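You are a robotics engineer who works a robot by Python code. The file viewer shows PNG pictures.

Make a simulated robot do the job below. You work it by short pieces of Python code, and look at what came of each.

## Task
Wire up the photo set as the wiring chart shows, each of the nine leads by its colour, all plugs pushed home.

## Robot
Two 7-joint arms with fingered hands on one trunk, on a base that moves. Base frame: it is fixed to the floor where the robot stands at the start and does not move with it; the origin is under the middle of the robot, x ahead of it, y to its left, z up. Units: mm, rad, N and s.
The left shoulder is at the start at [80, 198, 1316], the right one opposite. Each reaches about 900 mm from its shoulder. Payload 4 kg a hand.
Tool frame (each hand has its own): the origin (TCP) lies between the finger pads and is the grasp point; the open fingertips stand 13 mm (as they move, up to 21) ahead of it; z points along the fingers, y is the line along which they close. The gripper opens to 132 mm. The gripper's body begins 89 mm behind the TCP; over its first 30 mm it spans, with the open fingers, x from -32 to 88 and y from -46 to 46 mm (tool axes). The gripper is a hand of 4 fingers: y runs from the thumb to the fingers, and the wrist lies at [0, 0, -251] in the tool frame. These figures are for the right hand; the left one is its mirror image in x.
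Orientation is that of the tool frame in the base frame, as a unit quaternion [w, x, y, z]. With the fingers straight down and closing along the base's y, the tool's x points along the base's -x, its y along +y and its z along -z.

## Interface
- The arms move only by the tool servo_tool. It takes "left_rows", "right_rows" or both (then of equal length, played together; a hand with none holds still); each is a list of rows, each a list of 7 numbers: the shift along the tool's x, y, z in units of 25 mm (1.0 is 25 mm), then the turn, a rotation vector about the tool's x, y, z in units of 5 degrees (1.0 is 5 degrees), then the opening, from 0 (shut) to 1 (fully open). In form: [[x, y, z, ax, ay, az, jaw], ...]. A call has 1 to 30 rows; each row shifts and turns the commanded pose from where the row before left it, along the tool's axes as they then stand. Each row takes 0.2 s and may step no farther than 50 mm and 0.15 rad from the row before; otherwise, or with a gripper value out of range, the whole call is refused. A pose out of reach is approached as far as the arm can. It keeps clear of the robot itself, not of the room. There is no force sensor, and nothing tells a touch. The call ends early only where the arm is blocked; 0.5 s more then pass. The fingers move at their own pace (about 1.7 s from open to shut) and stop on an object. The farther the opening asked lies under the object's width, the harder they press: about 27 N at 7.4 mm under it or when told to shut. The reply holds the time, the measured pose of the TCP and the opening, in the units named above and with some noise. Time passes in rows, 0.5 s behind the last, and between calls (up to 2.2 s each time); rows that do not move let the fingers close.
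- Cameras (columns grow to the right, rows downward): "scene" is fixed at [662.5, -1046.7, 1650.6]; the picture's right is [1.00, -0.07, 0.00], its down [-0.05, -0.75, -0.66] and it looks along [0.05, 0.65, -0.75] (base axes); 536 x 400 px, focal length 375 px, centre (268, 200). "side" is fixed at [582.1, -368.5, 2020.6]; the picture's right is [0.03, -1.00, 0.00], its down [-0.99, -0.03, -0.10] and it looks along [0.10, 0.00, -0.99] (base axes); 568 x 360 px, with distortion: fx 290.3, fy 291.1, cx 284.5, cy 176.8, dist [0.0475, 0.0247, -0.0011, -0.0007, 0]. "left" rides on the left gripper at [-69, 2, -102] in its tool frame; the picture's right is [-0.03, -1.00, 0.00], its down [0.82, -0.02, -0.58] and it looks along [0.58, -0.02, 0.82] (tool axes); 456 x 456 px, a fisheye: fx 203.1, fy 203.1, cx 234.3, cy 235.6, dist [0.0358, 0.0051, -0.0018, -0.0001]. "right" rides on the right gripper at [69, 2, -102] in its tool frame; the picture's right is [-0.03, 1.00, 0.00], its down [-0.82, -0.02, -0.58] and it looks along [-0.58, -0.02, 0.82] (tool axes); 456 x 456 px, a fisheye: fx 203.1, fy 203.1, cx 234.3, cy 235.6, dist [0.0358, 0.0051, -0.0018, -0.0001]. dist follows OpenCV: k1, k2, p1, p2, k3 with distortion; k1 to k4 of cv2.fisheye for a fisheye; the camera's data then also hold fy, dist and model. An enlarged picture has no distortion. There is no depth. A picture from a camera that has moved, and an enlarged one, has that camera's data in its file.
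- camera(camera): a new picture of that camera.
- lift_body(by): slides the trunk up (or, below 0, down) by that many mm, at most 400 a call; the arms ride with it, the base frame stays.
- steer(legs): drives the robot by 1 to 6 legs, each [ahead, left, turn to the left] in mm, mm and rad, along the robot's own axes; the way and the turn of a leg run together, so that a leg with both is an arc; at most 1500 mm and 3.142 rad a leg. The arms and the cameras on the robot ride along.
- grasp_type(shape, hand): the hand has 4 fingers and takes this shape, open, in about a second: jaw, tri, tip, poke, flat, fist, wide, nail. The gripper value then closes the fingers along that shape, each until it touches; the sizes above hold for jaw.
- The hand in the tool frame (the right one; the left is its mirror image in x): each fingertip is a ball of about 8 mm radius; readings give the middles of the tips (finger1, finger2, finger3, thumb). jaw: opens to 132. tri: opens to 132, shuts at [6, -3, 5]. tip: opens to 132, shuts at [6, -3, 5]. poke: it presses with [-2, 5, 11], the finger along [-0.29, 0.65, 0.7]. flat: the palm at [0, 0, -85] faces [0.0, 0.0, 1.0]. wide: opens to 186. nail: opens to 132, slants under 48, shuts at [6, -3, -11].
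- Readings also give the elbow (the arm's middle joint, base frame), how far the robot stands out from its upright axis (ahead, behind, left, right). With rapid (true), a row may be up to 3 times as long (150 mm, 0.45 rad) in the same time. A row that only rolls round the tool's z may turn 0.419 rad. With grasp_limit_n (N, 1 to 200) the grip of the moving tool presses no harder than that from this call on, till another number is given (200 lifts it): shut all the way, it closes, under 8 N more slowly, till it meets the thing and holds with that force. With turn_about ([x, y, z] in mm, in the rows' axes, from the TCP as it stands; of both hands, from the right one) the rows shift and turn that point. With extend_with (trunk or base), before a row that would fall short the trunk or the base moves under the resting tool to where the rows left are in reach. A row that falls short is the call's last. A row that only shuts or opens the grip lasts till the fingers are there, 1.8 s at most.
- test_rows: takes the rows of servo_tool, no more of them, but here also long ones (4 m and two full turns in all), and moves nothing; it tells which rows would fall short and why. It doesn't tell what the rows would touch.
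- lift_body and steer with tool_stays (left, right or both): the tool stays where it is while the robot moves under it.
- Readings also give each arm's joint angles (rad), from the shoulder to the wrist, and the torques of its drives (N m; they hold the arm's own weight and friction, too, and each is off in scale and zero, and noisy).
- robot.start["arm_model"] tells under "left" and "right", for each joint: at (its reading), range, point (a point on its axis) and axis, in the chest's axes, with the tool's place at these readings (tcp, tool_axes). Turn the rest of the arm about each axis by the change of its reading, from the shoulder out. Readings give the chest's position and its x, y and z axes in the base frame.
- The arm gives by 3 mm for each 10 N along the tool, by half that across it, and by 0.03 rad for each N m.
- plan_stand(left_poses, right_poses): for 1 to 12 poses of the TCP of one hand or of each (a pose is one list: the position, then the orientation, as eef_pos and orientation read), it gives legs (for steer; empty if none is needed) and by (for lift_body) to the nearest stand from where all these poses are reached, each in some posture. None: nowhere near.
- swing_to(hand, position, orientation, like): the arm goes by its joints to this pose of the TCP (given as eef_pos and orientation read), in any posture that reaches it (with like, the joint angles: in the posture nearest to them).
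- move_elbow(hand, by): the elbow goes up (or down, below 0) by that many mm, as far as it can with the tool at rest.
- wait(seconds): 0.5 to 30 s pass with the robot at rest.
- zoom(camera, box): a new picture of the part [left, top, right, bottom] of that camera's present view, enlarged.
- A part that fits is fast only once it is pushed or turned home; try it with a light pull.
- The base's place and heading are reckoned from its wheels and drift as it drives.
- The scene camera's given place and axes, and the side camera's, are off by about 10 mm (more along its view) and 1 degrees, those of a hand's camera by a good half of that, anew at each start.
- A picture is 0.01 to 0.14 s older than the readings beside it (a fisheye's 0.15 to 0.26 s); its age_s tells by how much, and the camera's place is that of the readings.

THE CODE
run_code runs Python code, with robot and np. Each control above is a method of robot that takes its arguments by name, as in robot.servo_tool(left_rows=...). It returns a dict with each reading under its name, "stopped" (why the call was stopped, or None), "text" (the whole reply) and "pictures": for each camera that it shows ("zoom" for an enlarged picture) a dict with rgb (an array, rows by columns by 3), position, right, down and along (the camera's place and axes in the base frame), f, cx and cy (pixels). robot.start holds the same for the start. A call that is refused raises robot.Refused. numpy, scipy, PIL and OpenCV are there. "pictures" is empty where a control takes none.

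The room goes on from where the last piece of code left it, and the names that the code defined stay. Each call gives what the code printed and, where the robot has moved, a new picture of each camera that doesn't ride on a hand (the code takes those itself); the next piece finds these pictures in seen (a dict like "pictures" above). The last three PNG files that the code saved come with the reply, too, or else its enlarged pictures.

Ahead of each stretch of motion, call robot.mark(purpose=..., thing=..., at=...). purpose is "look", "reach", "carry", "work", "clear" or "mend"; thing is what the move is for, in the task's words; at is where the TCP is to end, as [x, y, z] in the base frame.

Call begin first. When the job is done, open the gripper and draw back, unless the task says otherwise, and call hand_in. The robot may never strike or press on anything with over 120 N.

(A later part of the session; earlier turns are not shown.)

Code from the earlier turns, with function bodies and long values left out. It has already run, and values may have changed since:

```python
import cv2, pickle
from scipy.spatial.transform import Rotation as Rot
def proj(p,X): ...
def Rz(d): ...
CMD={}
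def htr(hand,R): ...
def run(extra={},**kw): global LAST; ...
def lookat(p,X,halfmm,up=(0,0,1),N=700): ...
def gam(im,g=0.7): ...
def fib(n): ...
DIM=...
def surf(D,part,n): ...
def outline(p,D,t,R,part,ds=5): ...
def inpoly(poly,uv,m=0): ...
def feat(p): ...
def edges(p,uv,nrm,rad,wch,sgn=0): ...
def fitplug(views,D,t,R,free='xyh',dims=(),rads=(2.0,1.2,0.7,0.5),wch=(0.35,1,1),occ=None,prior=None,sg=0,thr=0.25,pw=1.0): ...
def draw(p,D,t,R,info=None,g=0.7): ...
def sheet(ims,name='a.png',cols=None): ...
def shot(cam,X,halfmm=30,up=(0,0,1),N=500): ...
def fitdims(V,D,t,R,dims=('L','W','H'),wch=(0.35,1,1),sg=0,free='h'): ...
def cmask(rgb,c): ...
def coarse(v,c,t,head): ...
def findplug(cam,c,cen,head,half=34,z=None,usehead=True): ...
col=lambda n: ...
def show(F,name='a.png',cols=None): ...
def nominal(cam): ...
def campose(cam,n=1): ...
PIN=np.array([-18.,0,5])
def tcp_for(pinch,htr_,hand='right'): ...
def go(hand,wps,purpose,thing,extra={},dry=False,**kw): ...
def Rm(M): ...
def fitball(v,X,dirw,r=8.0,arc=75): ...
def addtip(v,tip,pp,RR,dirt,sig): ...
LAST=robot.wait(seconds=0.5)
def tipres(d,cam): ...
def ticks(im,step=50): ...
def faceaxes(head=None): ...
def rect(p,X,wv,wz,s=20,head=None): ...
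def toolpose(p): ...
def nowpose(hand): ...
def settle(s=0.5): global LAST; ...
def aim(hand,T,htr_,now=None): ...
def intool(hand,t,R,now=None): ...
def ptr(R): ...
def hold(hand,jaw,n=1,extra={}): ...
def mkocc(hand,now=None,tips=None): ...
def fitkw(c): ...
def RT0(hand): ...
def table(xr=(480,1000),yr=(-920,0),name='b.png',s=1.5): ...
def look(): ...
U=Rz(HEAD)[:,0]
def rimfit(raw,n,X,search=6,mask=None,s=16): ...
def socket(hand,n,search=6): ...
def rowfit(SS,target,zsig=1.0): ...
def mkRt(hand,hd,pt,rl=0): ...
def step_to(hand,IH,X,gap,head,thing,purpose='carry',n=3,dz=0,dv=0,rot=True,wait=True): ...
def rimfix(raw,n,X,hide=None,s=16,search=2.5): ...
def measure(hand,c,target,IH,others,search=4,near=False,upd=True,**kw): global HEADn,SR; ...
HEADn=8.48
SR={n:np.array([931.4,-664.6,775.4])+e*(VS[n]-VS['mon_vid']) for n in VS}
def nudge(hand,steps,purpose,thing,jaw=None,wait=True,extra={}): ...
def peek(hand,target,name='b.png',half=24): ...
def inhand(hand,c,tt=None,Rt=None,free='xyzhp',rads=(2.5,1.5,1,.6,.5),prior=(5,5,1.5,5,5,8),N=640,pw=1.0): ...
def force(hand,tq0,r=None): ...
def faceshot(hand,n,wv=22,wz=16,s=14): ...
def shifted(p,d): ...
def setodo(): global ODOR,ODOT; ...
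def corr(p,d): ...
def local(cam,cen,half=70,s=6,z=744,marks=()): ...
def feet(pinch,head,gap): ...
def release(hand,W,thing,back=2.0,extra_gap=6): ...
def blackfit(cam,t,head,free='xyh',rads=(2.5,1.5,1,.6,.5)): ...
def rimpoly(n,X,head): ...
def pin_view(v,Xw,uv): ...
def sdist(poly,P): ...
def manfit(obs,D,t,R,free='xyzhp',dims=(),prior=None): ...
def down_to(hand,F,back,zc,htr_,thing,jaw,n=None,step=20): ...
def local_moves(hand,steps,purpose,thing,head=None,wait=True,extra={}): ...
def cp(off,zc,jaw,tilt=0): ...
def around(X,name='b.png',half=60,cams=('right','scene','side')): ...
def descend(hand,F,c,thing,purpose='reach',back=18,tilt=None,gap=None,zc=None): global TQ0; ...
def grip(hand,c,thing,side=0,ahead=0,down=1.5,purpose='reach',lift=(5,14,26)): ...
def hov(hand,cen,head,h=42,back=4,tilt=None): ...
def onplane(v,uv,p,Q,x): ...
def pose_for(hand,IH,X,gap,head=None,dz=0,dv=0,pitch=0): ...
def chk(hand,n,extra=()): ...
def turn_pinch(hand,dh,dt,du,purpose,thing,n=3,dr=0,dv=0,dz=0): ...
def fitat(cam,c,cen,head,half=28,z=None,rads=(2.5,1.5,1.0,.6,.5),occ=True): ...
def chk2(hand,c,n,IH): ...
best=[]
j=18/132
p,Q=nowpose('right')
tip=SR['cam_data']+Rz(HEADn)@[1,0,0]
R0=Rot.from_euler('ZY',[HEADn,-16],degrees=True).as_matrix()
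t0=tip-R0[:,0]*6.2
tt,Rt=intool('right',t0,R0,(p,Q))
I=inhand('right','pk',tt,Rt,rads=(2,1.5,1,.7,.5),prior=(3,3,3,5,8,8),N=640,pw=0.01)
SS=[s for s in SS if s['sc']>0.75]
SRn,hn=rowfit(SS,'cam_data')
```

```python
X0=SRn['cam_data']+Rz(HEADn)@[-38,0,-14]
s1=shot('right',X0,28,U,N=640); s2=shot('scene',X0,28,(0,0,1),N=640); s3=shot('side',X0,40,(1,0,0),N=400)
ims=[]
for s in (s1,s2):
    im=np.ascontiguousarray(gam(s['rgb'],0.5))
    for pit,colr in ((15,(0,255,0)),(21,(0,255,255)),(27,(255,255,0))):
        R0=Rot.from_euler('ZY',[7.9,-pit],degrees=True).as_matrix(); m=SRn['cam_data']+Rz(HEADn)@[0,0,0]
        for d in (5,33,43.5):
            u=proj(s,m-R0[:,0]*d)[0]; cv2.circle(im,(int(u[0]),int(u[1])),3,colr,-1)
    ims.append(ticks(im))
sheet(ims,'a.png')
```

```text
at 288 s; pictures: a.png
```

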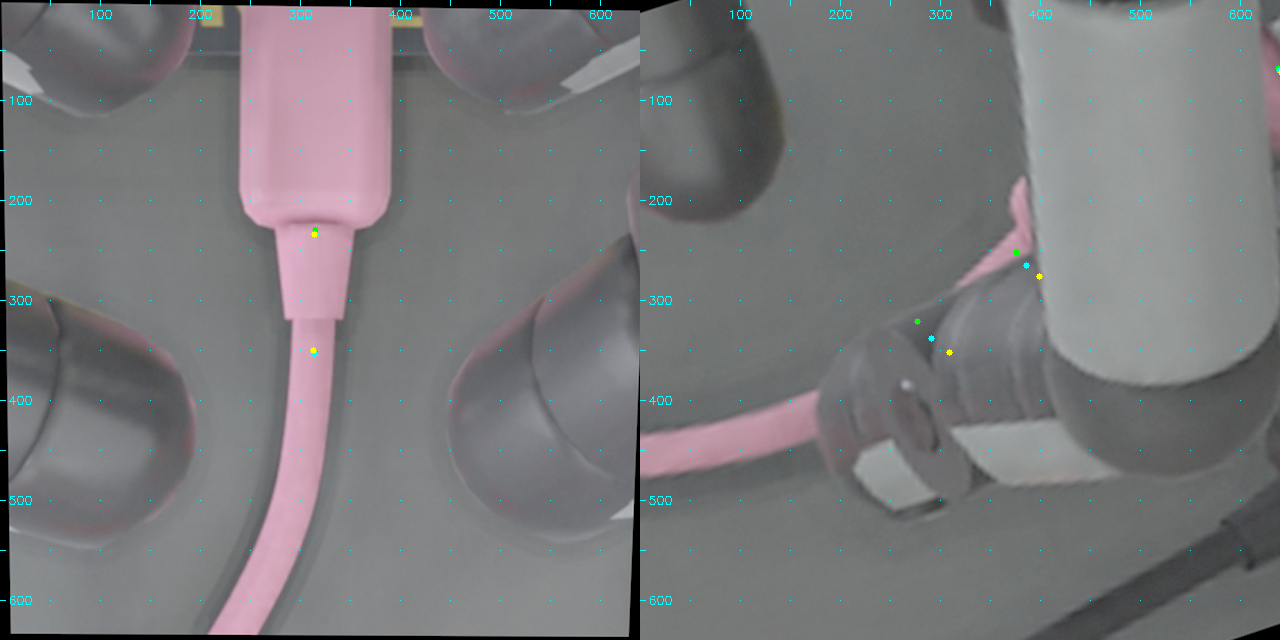

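```python
SR.update(SRn); M=Rz(HEADn); j=17/132; A_=(8.2,-9,-20); TQ0=np.array(LAST['right_joint torques'])
now=nowpose('right')
def at(u,v,z,A_,n,now): return aim('right',tcp_for(SR[n]+Rz(HEADn)@[u,v,z],A_),A_,now)
T1,A1=at(-34,0.4,6,(8.5,-7.5,-10),'cam_data',now); T2,A2=at(-39,0.4,-3,A_,'cam_data',now); T3,A3=at(-39,0.4,-15,A_,'cam_data',now)
go('right',[(T1,A1,j),(T2,A2,j),(T3,A3,j)],'mend','pink lead plug',step=8,astep=5); settle()
p,Q=nowpose('right'); print('pinch',(p+Q@PIN-SR['cam_data'])@M,'force',force('right',TQ0),LAST['right_fingertips'])
around(SR['cam_data']+M@[-30,0,-10],'a.png',40,cams=('right','scene'))
```

```text
right t 290.0 pos [ 859.4 -568.4  768.6] htr [  8.08  -9.14 -20.1 ] cmd-meas [ 1.83 -1.07 -3.  ] gap 16.4 q [-0.04, 0.176, 0.312, 1.136, 2.023, 2.162, 0.66] chest [357.3, -305.0, 1317.5]
pinch [-38.58  -1.39 -13.86] force [-1.27 -0.12  1.33] [[18.4, 16.9, 4.8], [-17.6, 17.4, 5.2], [-17.9, -16.5, 4.9], [17.8, -15.9, 3.8]]
at 291 s; pictures: scene, side, a.png
```

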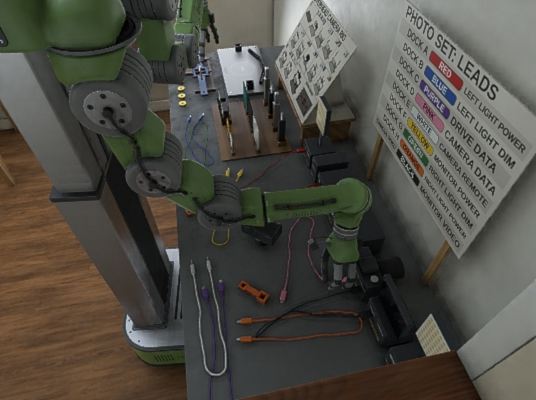

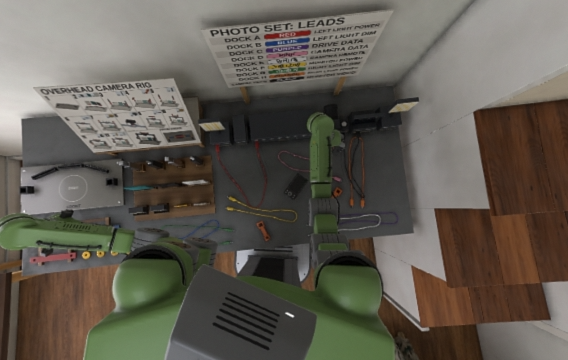

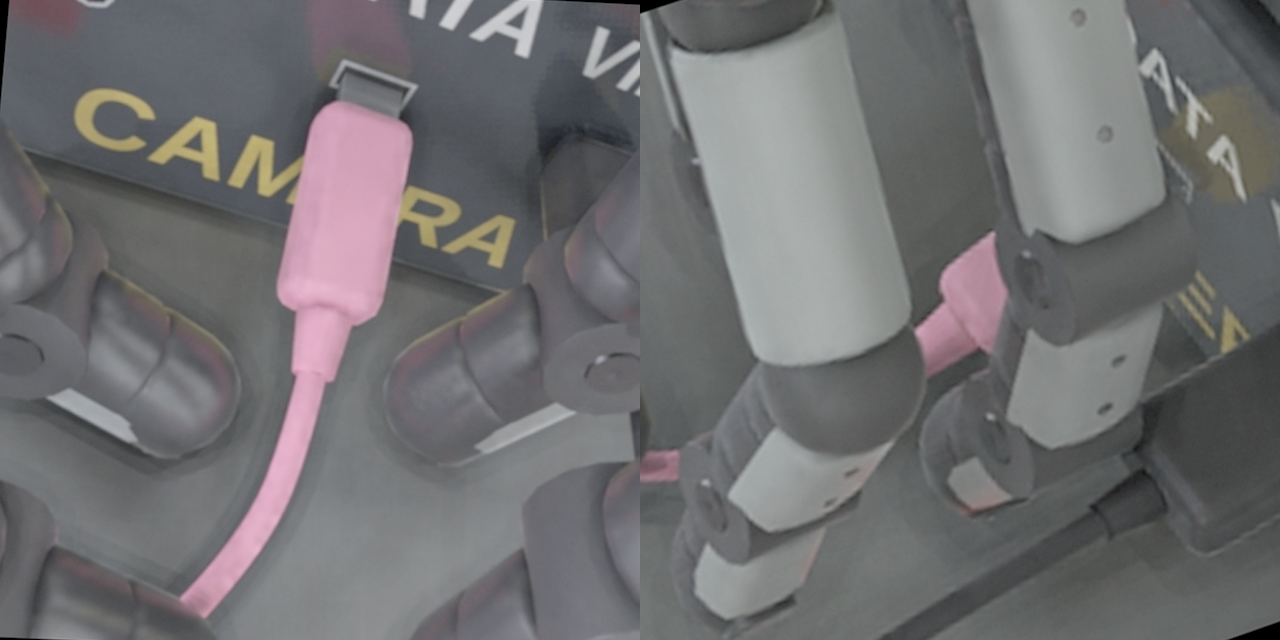

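```python
now=nowpose('right'); p,Q=now; D=DIM['usb']
R0=Rot.from_euler('ZY',[7.84,-19],degrees=True).as_matrix(); t0=SR['cam_data']+M@[-4.7,0.1,-1.3]
v=shot('right',t0+R0@[-12,0,0],28,U,N=640)
t,R,_,inf=fitplug([v],D,t0,R0,'xyzpr',rads=(2.5,1.5,1,.6,.5),prior=(3,3,3,6,10,8),pw=0.01,**fitkw('pk')); print(ptr(R),(t-SR['cam_data'])@M,inf['rms'],inf['sd'])
for d in (28,33,35): print(d,Q.T@(t+R@[-d,0,0]-p)-PIN,(t+R@[-d,0,0]-(p+Q@PIN))@M)
sheet([draw(v,D,t,R,inf,0.5)],'a.png')
```

```text
[ 7.85 20.17 -2.21] [-3.16 -0.73 -0.04] 0.03897480952400333 [0.21 0.14 0.49 0.9  2.75]
28 [-8.37 -0.91 -5.57] [9.14 0.99 4.17]
33 [-4.01 -0.05 -3.29] [4.45 1.05 2.44]
35 [-2.26  0.29 -2.38] [2.57 1.07 1.75]
at 291 s; pictures: a.png
```

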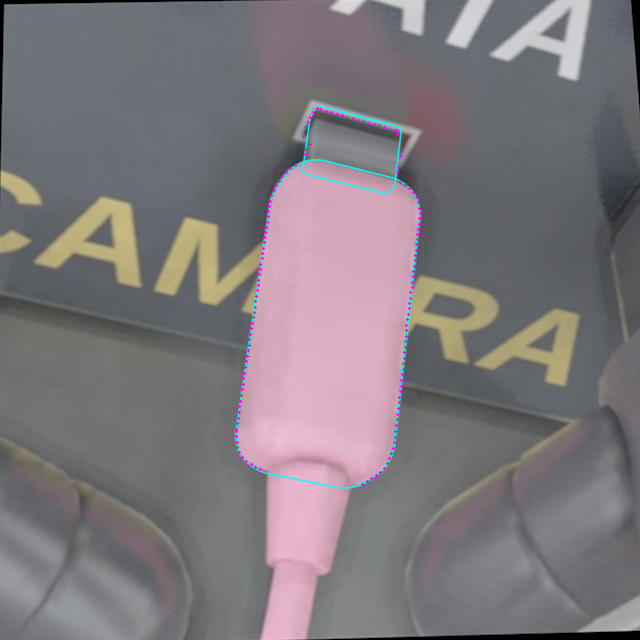

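```python
nudge('right',[(2.6,1.0,0.7),(2.6,1.0,0.7,9/132),(2.6,1.0,0.7,5/132),(2.6,1.0,0.7,5/132)],'mend','pink lead plug',extra=dict(grasp_limit_n=8))
now=nowpose('right'); p,Q=now; print('force',force('right',TQ0))
v=shot('right',t+R@[-18,0,0],32,U,N=640)
t,R,_,inf=fitplug([v],D,t,R,'xyzhp',rads=(2,1.5,1,.6,.5),prior=(3,3,3,6,10,8),pw=0.01,occ=mkocc('right',now),**fitkw('pk')); print(ptr(R),(t-SR['cam_data'])@M,inf['rms'],inf['sd'])
print(R.T@(p+Q@PIN-t))
sheet([draw(v,D,t,R,inf,0.5),gam(shot('scene',t+R@[-28,0,0],35,(0,0,1),N=640)['rgb'],0.5)],'a.png')
```

```text
right t 293.1 pos [ 862.7 -567.3  769.1] htr [  8.    -8.99 -19.87] cmd-meas [ 0.95 -0.79 -2.8 ] gap 4.8 q [-0.044, 0.185, 0.311, 1.129, 2.023, 2.164, 0.661] chest [357.3, -305.1, 1317.5]
torq [-0.68, 12.2, 10.51, 4.25, -0.34, 0.1, 0.01] tips [[18.2, 10.0, 4.5], [-18.0, 11.2, 5.8], [-17.9, -11.4, 5.7], [17.5, -11.3, 5.3]]
force [-0.13 -0.77 -1.25]
[ 6.3  20.48 -2.42] [-3.33  0.83 -1.56] 0.04011403198084651 [0.2  0.13 0.48 0.58 2.23]
[-35.3   -0.91  -0.9 ]
at 293 s; pictures: scene, side, a.png
```

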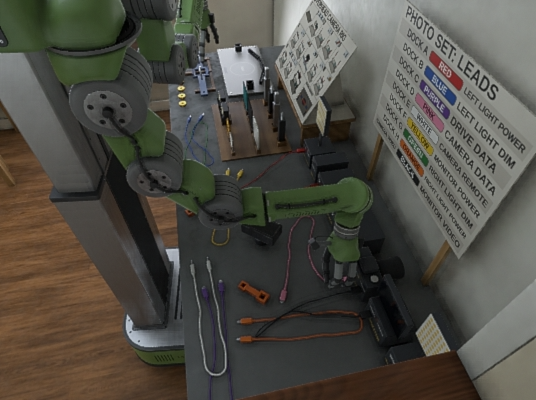

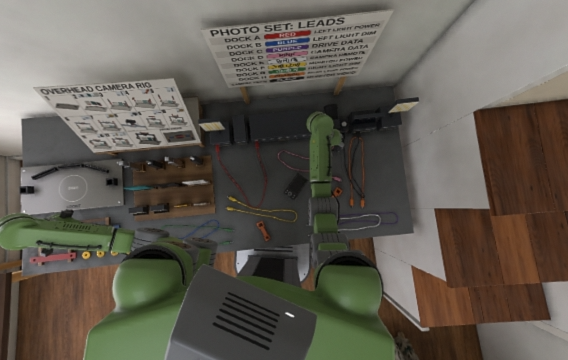

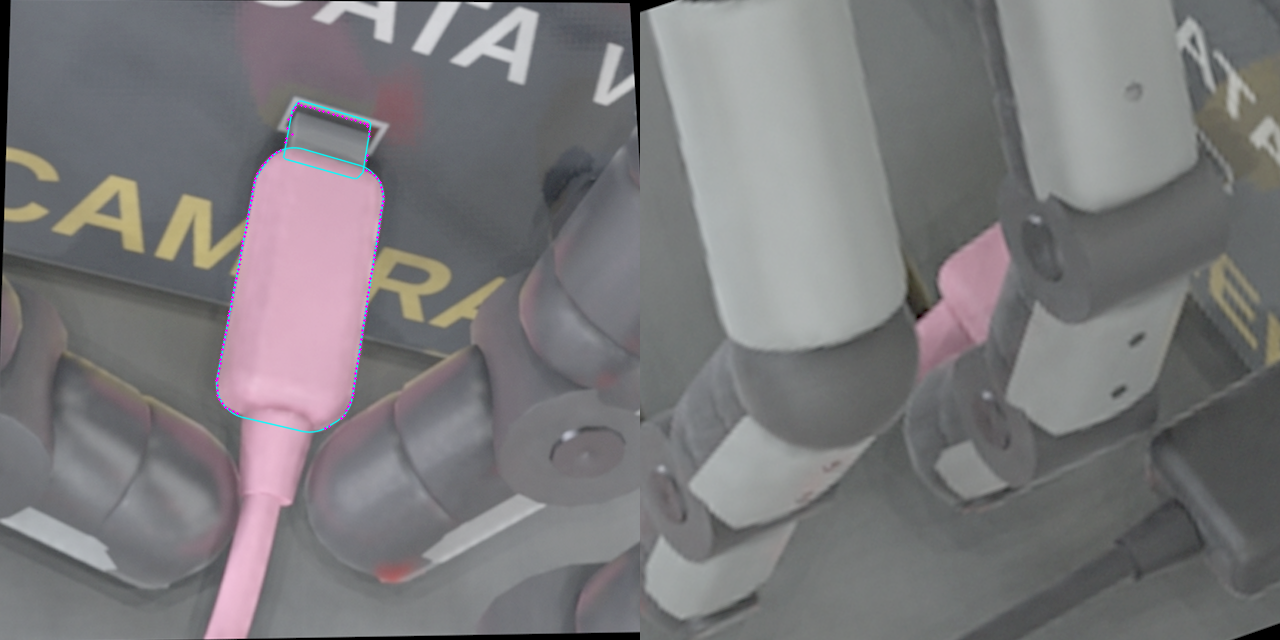

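```python
nudge('right',[(2.0,0.6,0.9),(2.0,0.6,0.9,0.0),(2.0,0.6,0.9,0.0)],'mend','pink lead plug',extra=dict(grasp_limit_n=6))
def tailview(t,R,name='a.png'):
    now=nowpose('right'); p,Q=now; print('force',force('right',TQ0))
    v=shot('right',t+R@[-18,0,0],32,U,N=640)
    t,R,_,inf=fitplug([v],D,t,R,'xyzhp',rads=(2,1.5,1,.6,.5),prior=(3,3,3,6,10,8),pw=0.01,occ=mkocc('right',now),**fitkw('pk')); print(ptr(R),(t-SR['cam_data'])@M,inf['rms'],inf['sd'])
    print('pinch in plug',R.T@(p+Q@PIN-t),'rel socket',(p+Q@PIN-SR['cam_data'])@M)
    sheet([draw(v,D,t,R,inf,0.5),faceshot('right','cam_data'),gam(shot('scene',t+R@[-28,0,0],35,(0,0,1),N=640)['rgb'],0.5)],name); return t,R
t,R=tailview(t,R)
```

```text
right t 295.1 pos [ 863.1 -566.7  767.7] htr [  7.98  -9.1  -19.86] cmd-meas [ 2.44 -0.5  -0.5 ] gap 0.0 q [-0.044, 0.195, 0.305, 1.119, 2.025, 2.161, 0.667] chest [355.9, -307.2, 1316.7]
torq [-1.28, 15.82, 12.02, 6.48, -0.18, -0.35, -0.11] tips [[18.4, 5.9, 6.9], [-18.3, 7.2, 5.8], [-17.8, -9.7, 6.3], [18.6, -4.7, 6.3]]
force [3.45 0.46 2.03]
[ 7.46 15.91 -2.84] [-3.69 -0.03  0.03] 0.04090804468985112 [0.26 0.15 0.47 0.6  1.98]
pinch in plug [-34.26   0.01  -4.68] rel socket [-35.36   0.36 -13.86]
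at 298 s; pictures: scene, side, a.png
```

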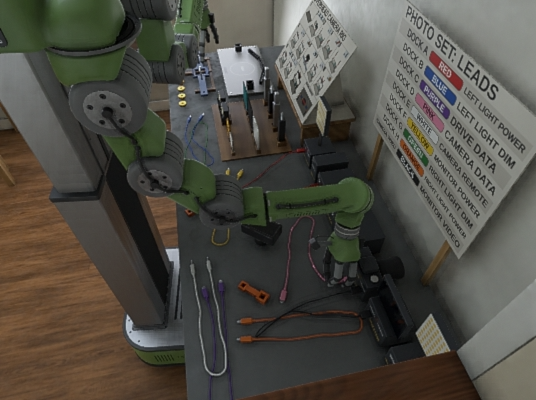

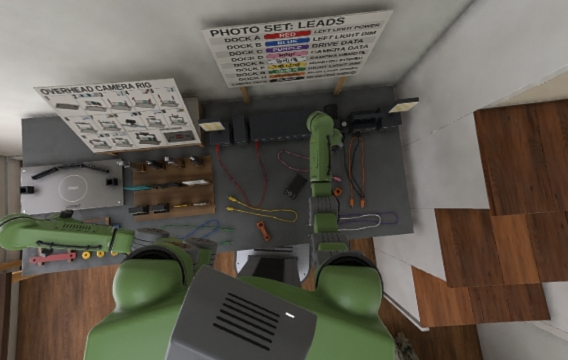

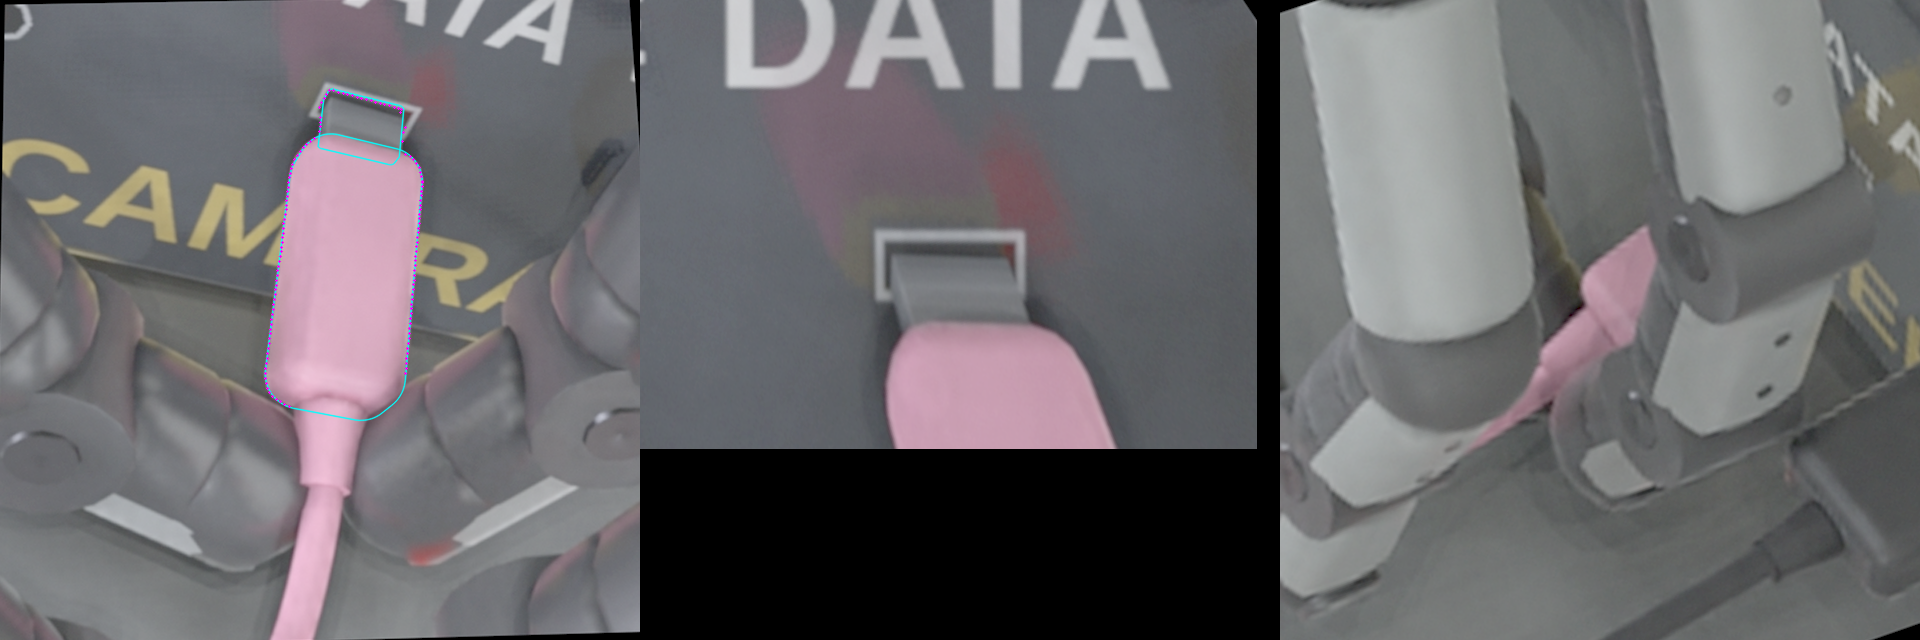

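```python
nudge('right',[(-0.7,0,3),(-1.1,0,6),(-1.2,0,8.8)],'mend','pink lead plug into camera data')
R1=Rot.from_euler('ZY',[7.8,-2],degrees=True).as_matrix()
t,R=tailview(SR['cam_data']+M@[-3,0,0],R1)
```

```text
right t 300.1 pos [ 859.6 -566.1  778.2] htr [  8.04  -9.46 -19.85] cmd-meas [ 4.75 -1.28 -2.2 ] gap 0.0 q [-0.044, 0.176, 0.335, 1.138, 1.995, 2.206, 0.628] chest [355.7, -307.2, 1316.7]
torq [-1.73, 14.73, 12.08, 5.54, -0.15, -0.49, -0.15] tips [[18.4, 5.9, 6.9], [-18.2, 4.5, 4.6], [-17.8, -9.7, 6.3], [18.6, -4.7, 6.3]]
force [ 4.45 -0.28 -0.99]
[ 6.79 -1.4   0.  ] [-4.53 -0.09 -0.53] 0.05020905891721404 [0.55 0.21 0.56 0.79 2.14]
pinch in plug [-33.96  -0.24  -6.93] rel socket [-38.64   0.73  -6.63]
at 303 s; pictures: scene, side, a.png
```

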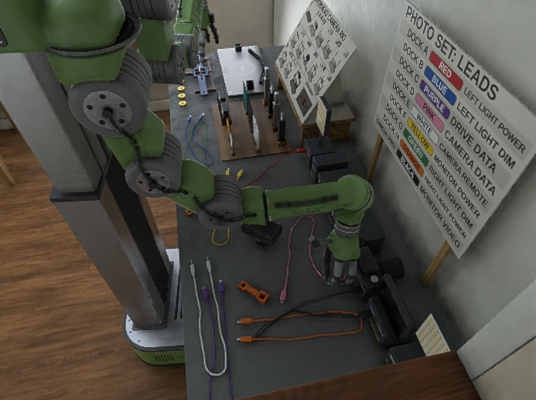

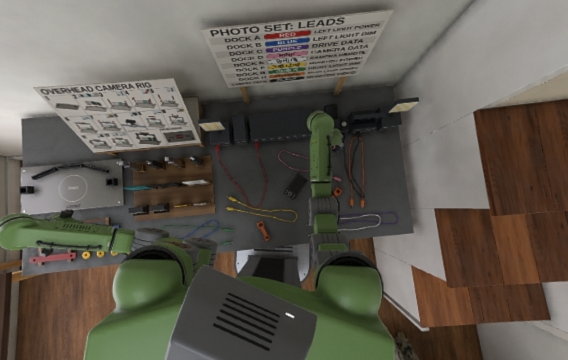

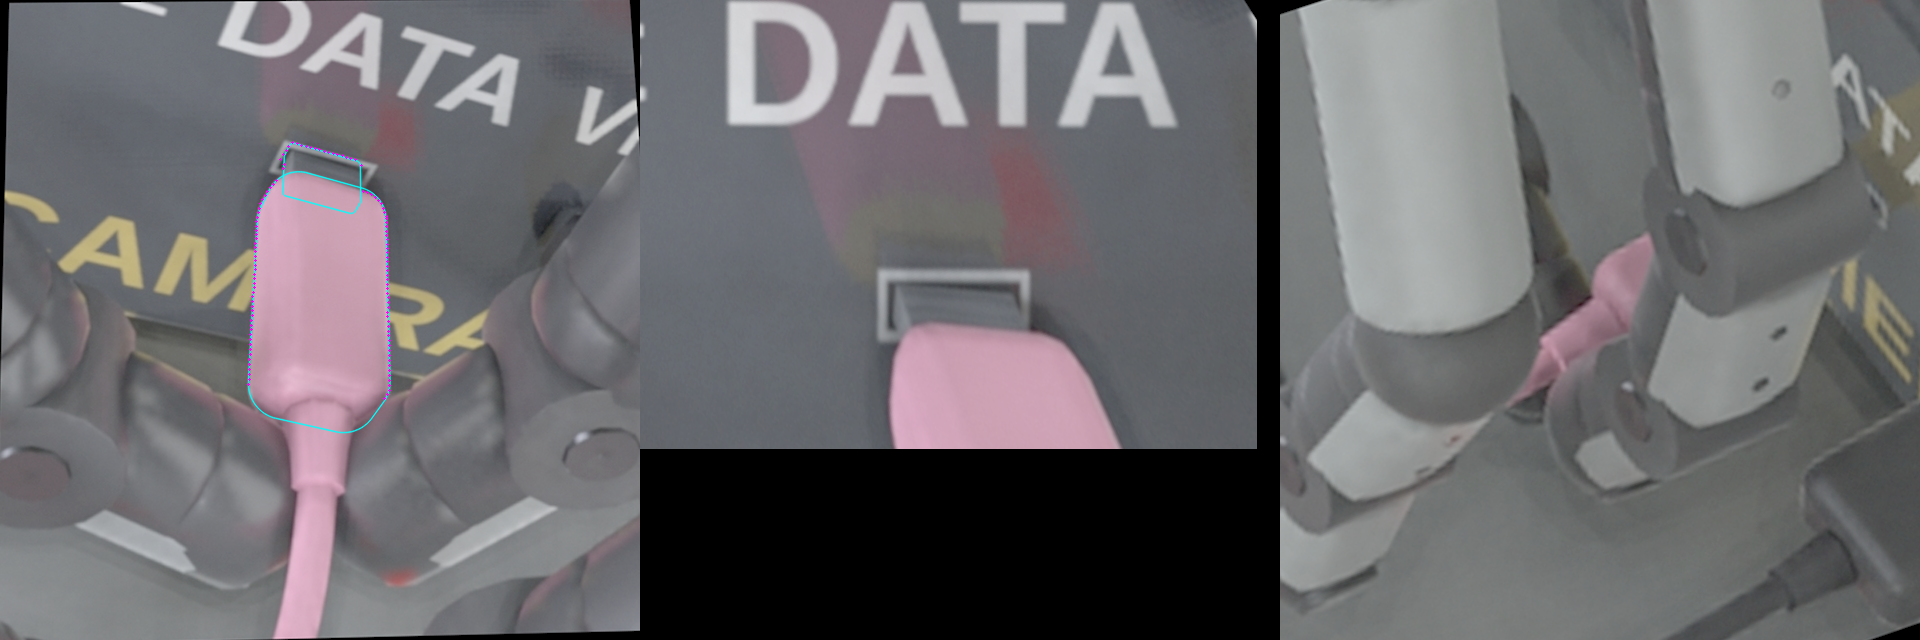

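```python
turn_pinch('right',0,0,5.0,'work','pink lead plug into camera data',n=3,dr=11,dz=0.3)
t,R=tailview(t+M@[2,0,0],R)
```

```text
right t 304.9 pos [ 862.2 -566.9  775. ] htr [ 8.13 -9.64 -9.01] cmd-meas [ 7.27 -0.65  1.53] gap 0.0 q [0.056, 0.218, 0.333, 1.107, 2.149, 2.246, 0.539] chest [354.0, -307.0, 1316.5]
[-3.17, 20.84, 16.36, 8.36, 0.51, -1.18, -0.17] [[18.4, 5.9, 6.9], [-17.5, 6.5, 5.3], [-18.0, -9.3, 5.2], [18.6, -4.7, 6.3]]
force [12.87  0.94  1.82]
[ 5.32 -0.28 -0.04] [-2.39 -1.05 -0.44] 0.06622973358057392 [0.44 0.1  0.44 0.37 1.47]
pinch in plug [-33.16  -0.25  -7.95] rel socket [-35.55   0.58  -8.22]
at 308 s; pictures: scene, side, a.png
```

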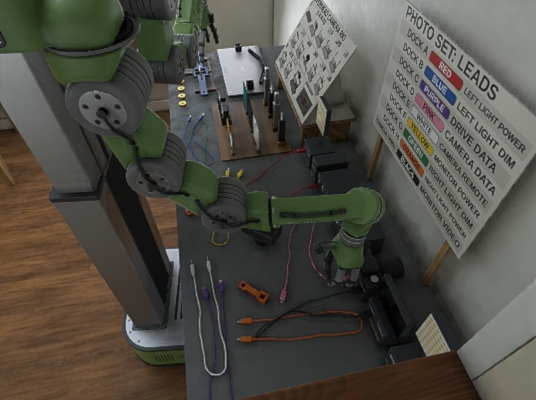

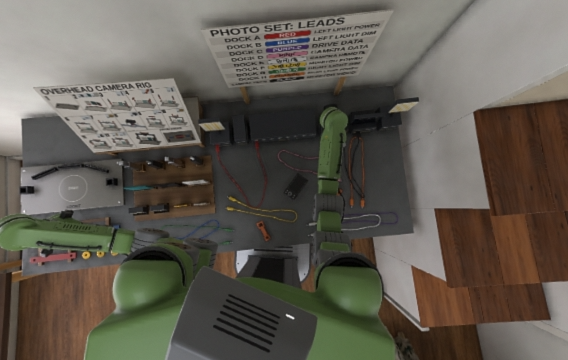

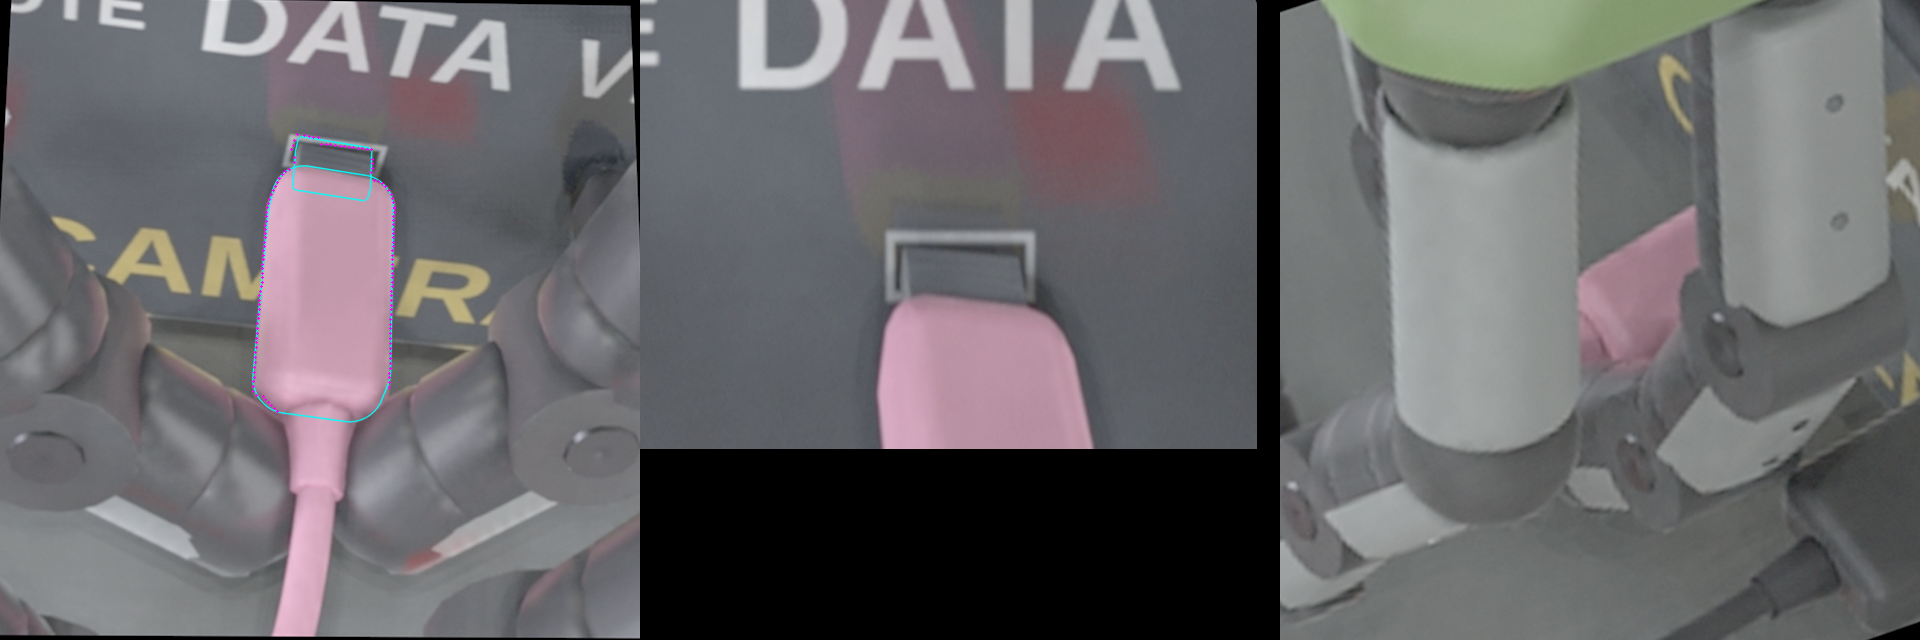

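```python
turn_pinch('right',0,3,1.0,'work','pink lead plug into camera data',n=3,dr=-11,dv=-1.2,dz=0.8)
t,R=tailview(t+M@[1,0,0],R)
```

```text
right t 309.9 pos [ 865.2 -568.6  776.6] htr [  7.98  -6.32 -20.15] cmd-meas [ 4.9   0.87 -0.4 ] gap 0.0 q [-0.04, 0.157, 0.323, 1.18, 2.037, 2.143, 0.679] chest [355.0, -306.0, 1316.8]
[-2.16, 17.86, 14.84, 7.7, -0.04, -1.27, -0.13] [[18.4, 5.9, 6.9], [-17.8, 4.1, 5.0], [-18.0, -9.3, 5.2], [18.6, -4.7, 6.3]]
force [8.94 0.17 1.73]
[ 8.46 -0.11 -0.03] [1.35 1.08 0.82] 0.06489681765555459 [0.84 0.35 0.89 1.41 3.62]
pinch in plug [-33.09  -0.85  -6.87] rel socket [-31.75   0.29  -5.99]
at 313 s; pictures: scene, side, a.png
```

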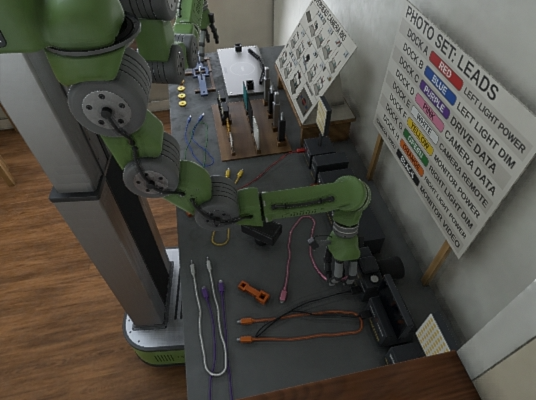

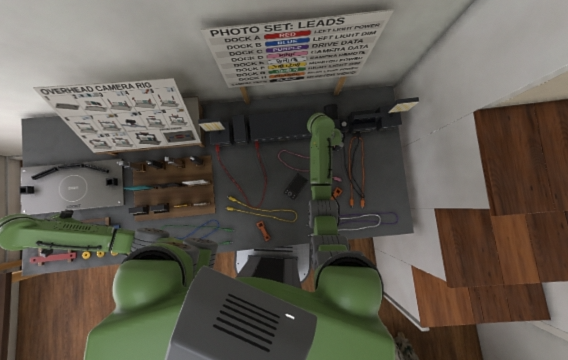

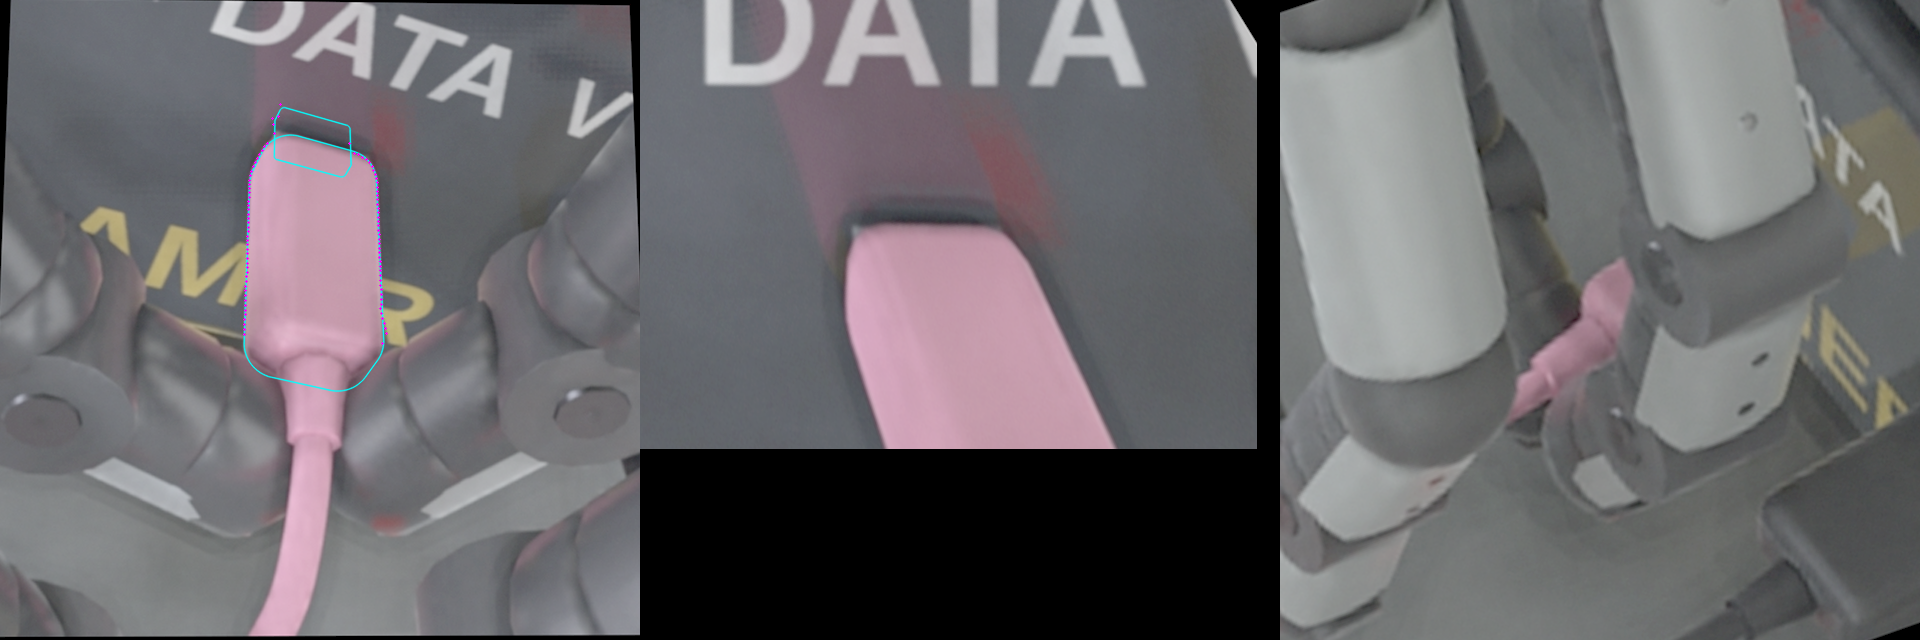

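```python
nudge('right',[(2,0,0),(3.8,0,0)],'work','pink lead plug into camera data')
t,R=tailview(t,R)
```

```text
right t 314.6 pos [ 866.  -568.4  775.5] htr [  7.84  -6.41 -20.15] cmd-meas [7.86 1.24 0.7 ] gap 0.0 q [-0.042, 0.166, 0.319, 1.169, 2.037, 2.143, 0.681] chest [352.1, -305.6, 1316.8]
torq [-1.98, 21.14, 16.46, 8.82, 0.08, -1.89, -0.11] tips [[18.4, 5.9, 6.9], [-17.8, 4.1, 5.0], [-18.0, -9.3, 5.2], [18.6, -4.7, 6.3]]
force [13.57 -0.14  1.83]
[ 8.67  1.06 -0.05] [ 0.42 -0.52  0.89] 0.056322284551308124 [0.84 0.37 0.93 1.49 3.8 ]
pinch in plug [-32.64  -0.92  -6.96] rel socket [-32.09  -1.5   -6.67]
at 317 s; pictures: scene, side, a.png
```

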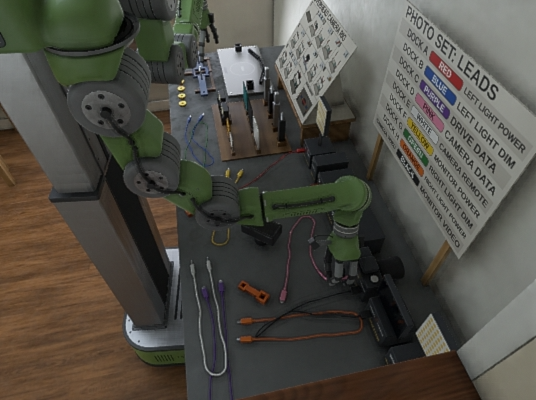

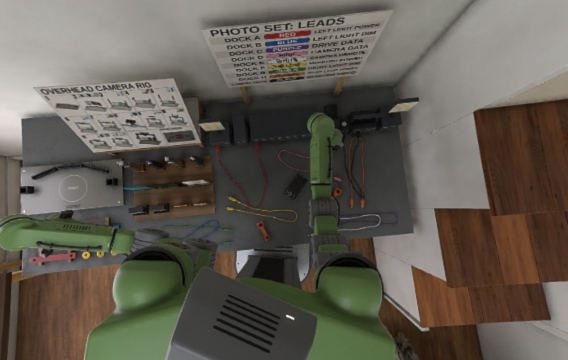

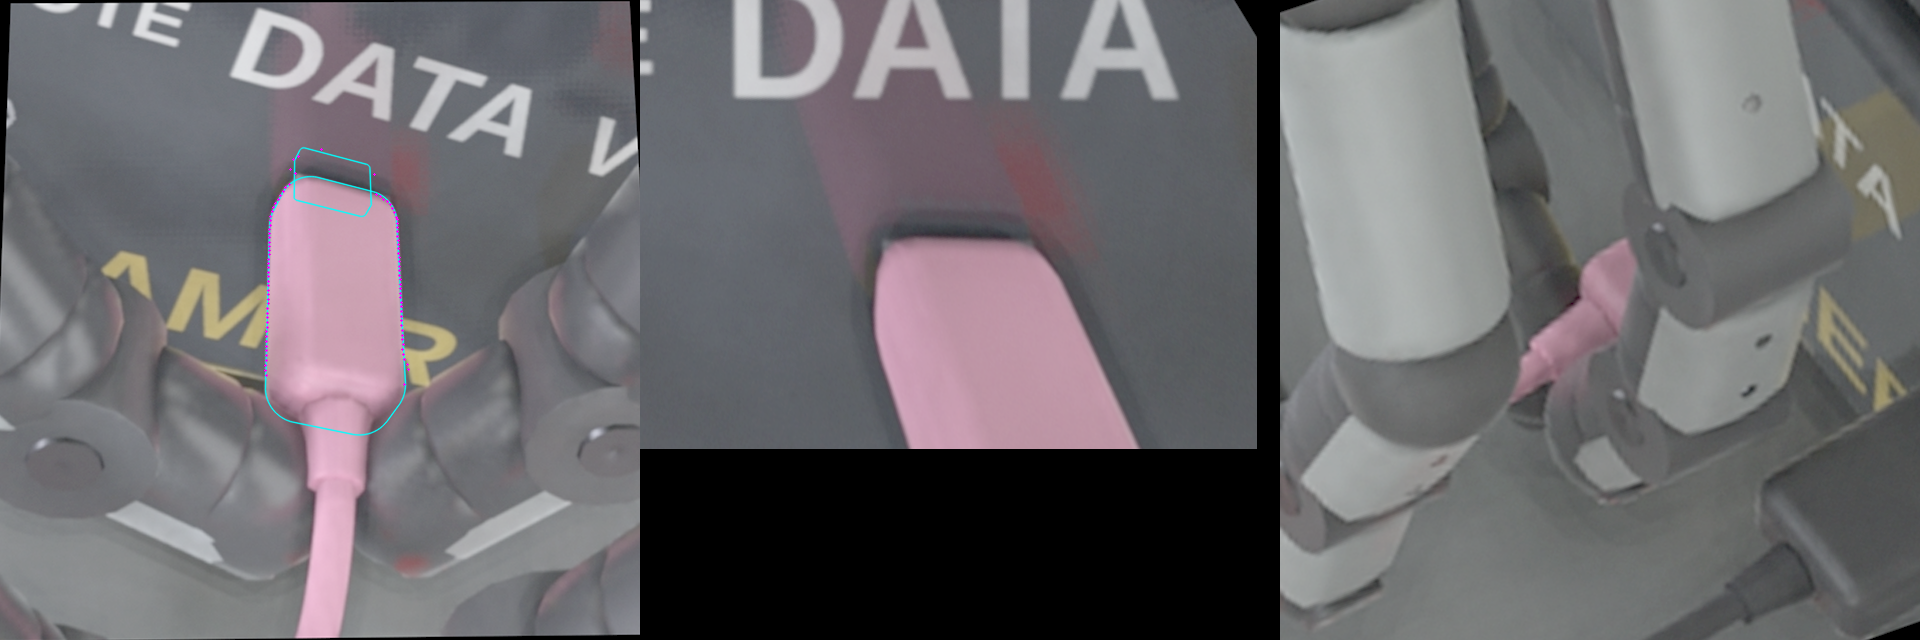

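```python
j=14/132
nudge('right',[(-4,0,0),(-9,0,-0.3),(-13,0,-0.6,8/132),(-16,0,-0.6,j),(-16,0,-0.6,j)],'clear','pink lead plug in camera data')
t,R=tailview(t,R)
around(SR['cam_data']+M@[-50,0,-5],'b.png',55,cams=('right',))
```

```text
right t 319.8 pos [ 856.5 -569.3  777. ] htr [  8.15  -6.   -20.16] cmd-meas [ 1.53 -0.25 -1.4 ] gap 15.5 q [-0.042, 0.105, 0.349, 1.23, 2.025, 2.162, 0.66] chest [356.4, -304.6, 1317.6]
torq [-0.26, 11.62, 9.96, 4.17, -0.31, 0.0, -0.04] tips [[18.1, 15.5, 5.0], [-18.4, 15.5, 5.1], [-17.9, -15.7, 5.0], [18.2, -14.9, 4.7]]
force [ 0.22 -1.38 -2.44]
[ 7.14 -3.29 -0.1 ] [0.47 0.19 1.33] 0.057236410145998416 [0.52 0.16 0.37 0.48 1.07]
pinch in plug [-41.13  -0.69  -6.84] rel socket [-40.99   0.52  -3.14]
at 320 s; pictures: scene, side, a.png, b.png
```

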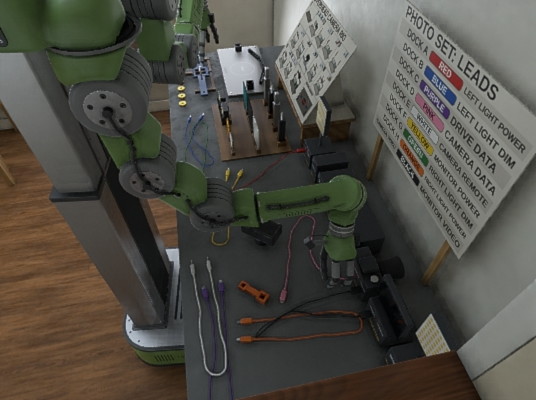

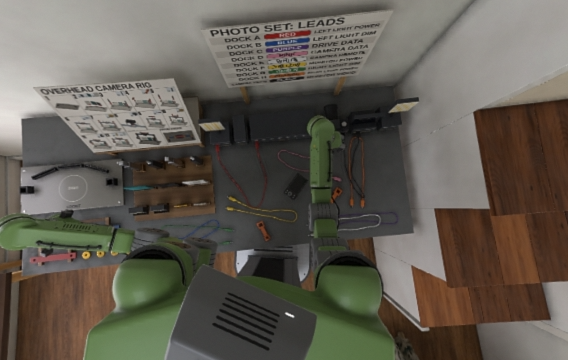

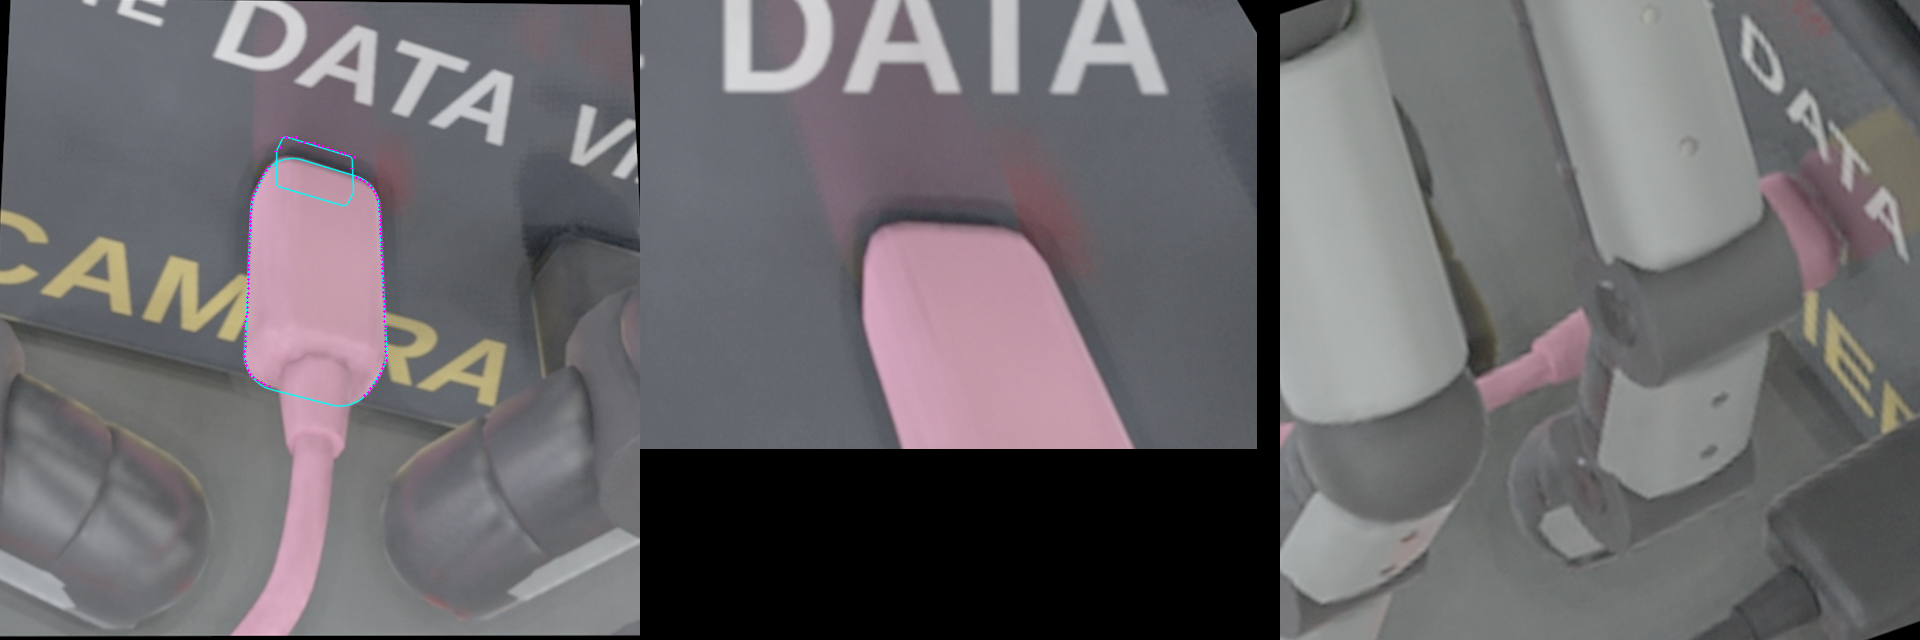

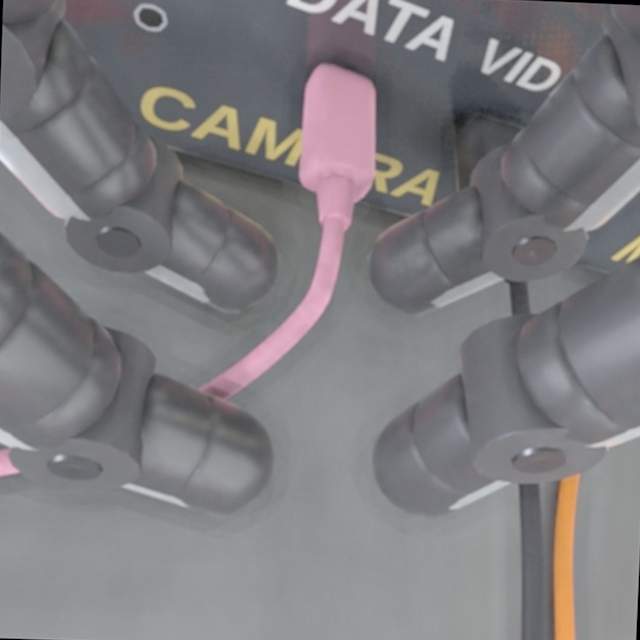

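```python
p,R_,j=CMD['right']; a=htr('right',R_)
T,A_=hov('right',(722.6,-586.4),-106.5,h=30)
go('right',[(p+M@[-2,4,13],a,j),(p+M@[-10,9,32],(a[0]-3,-6,-14),j),(np.array([785,-555,815.]),(-55,-6,-3),19/132),(T+[8,3,12],(-100,-6,0),21/132),(T,A_,21/132)],'reach','pink lead, other plug')
settle()
F=findplug('right','pk',(722.6,-586.4),-106.5,half=26); print(F['cen'],F['head'],F['inf']['rms']); 
sheet([draw(F['v'],F['D'],F['t'],F['R'],F['inf'],0.6),gam(local('right',F['cen']+[0,15,0],55,5,marks=feet((F['t']+F['R']@[-18,0,0]),F['head'],21)),0.55),gam(shot('scene',SR['cam_data']+[-15,-15,0],40,(0,0,1),N=520)['rgb'],0.5)],'a.png')
```

```text
right t 323.7 pos [ 726.5 -563.6  786.6] htr [-106.44   -5.82    0.06] cmd-meas [ 2.17 -2.3  -1.75] gap 20.5 q [0.309, -0.204, 0.145, 1.923, 2.363, 2.367, 2.278] chest [356.3, -305.4, 1316.4]
[ 722.45 -587.31  744.83] -106.15625053408155 0.0693994754902654
at 324 s; pictures: scene, side, a.png
```

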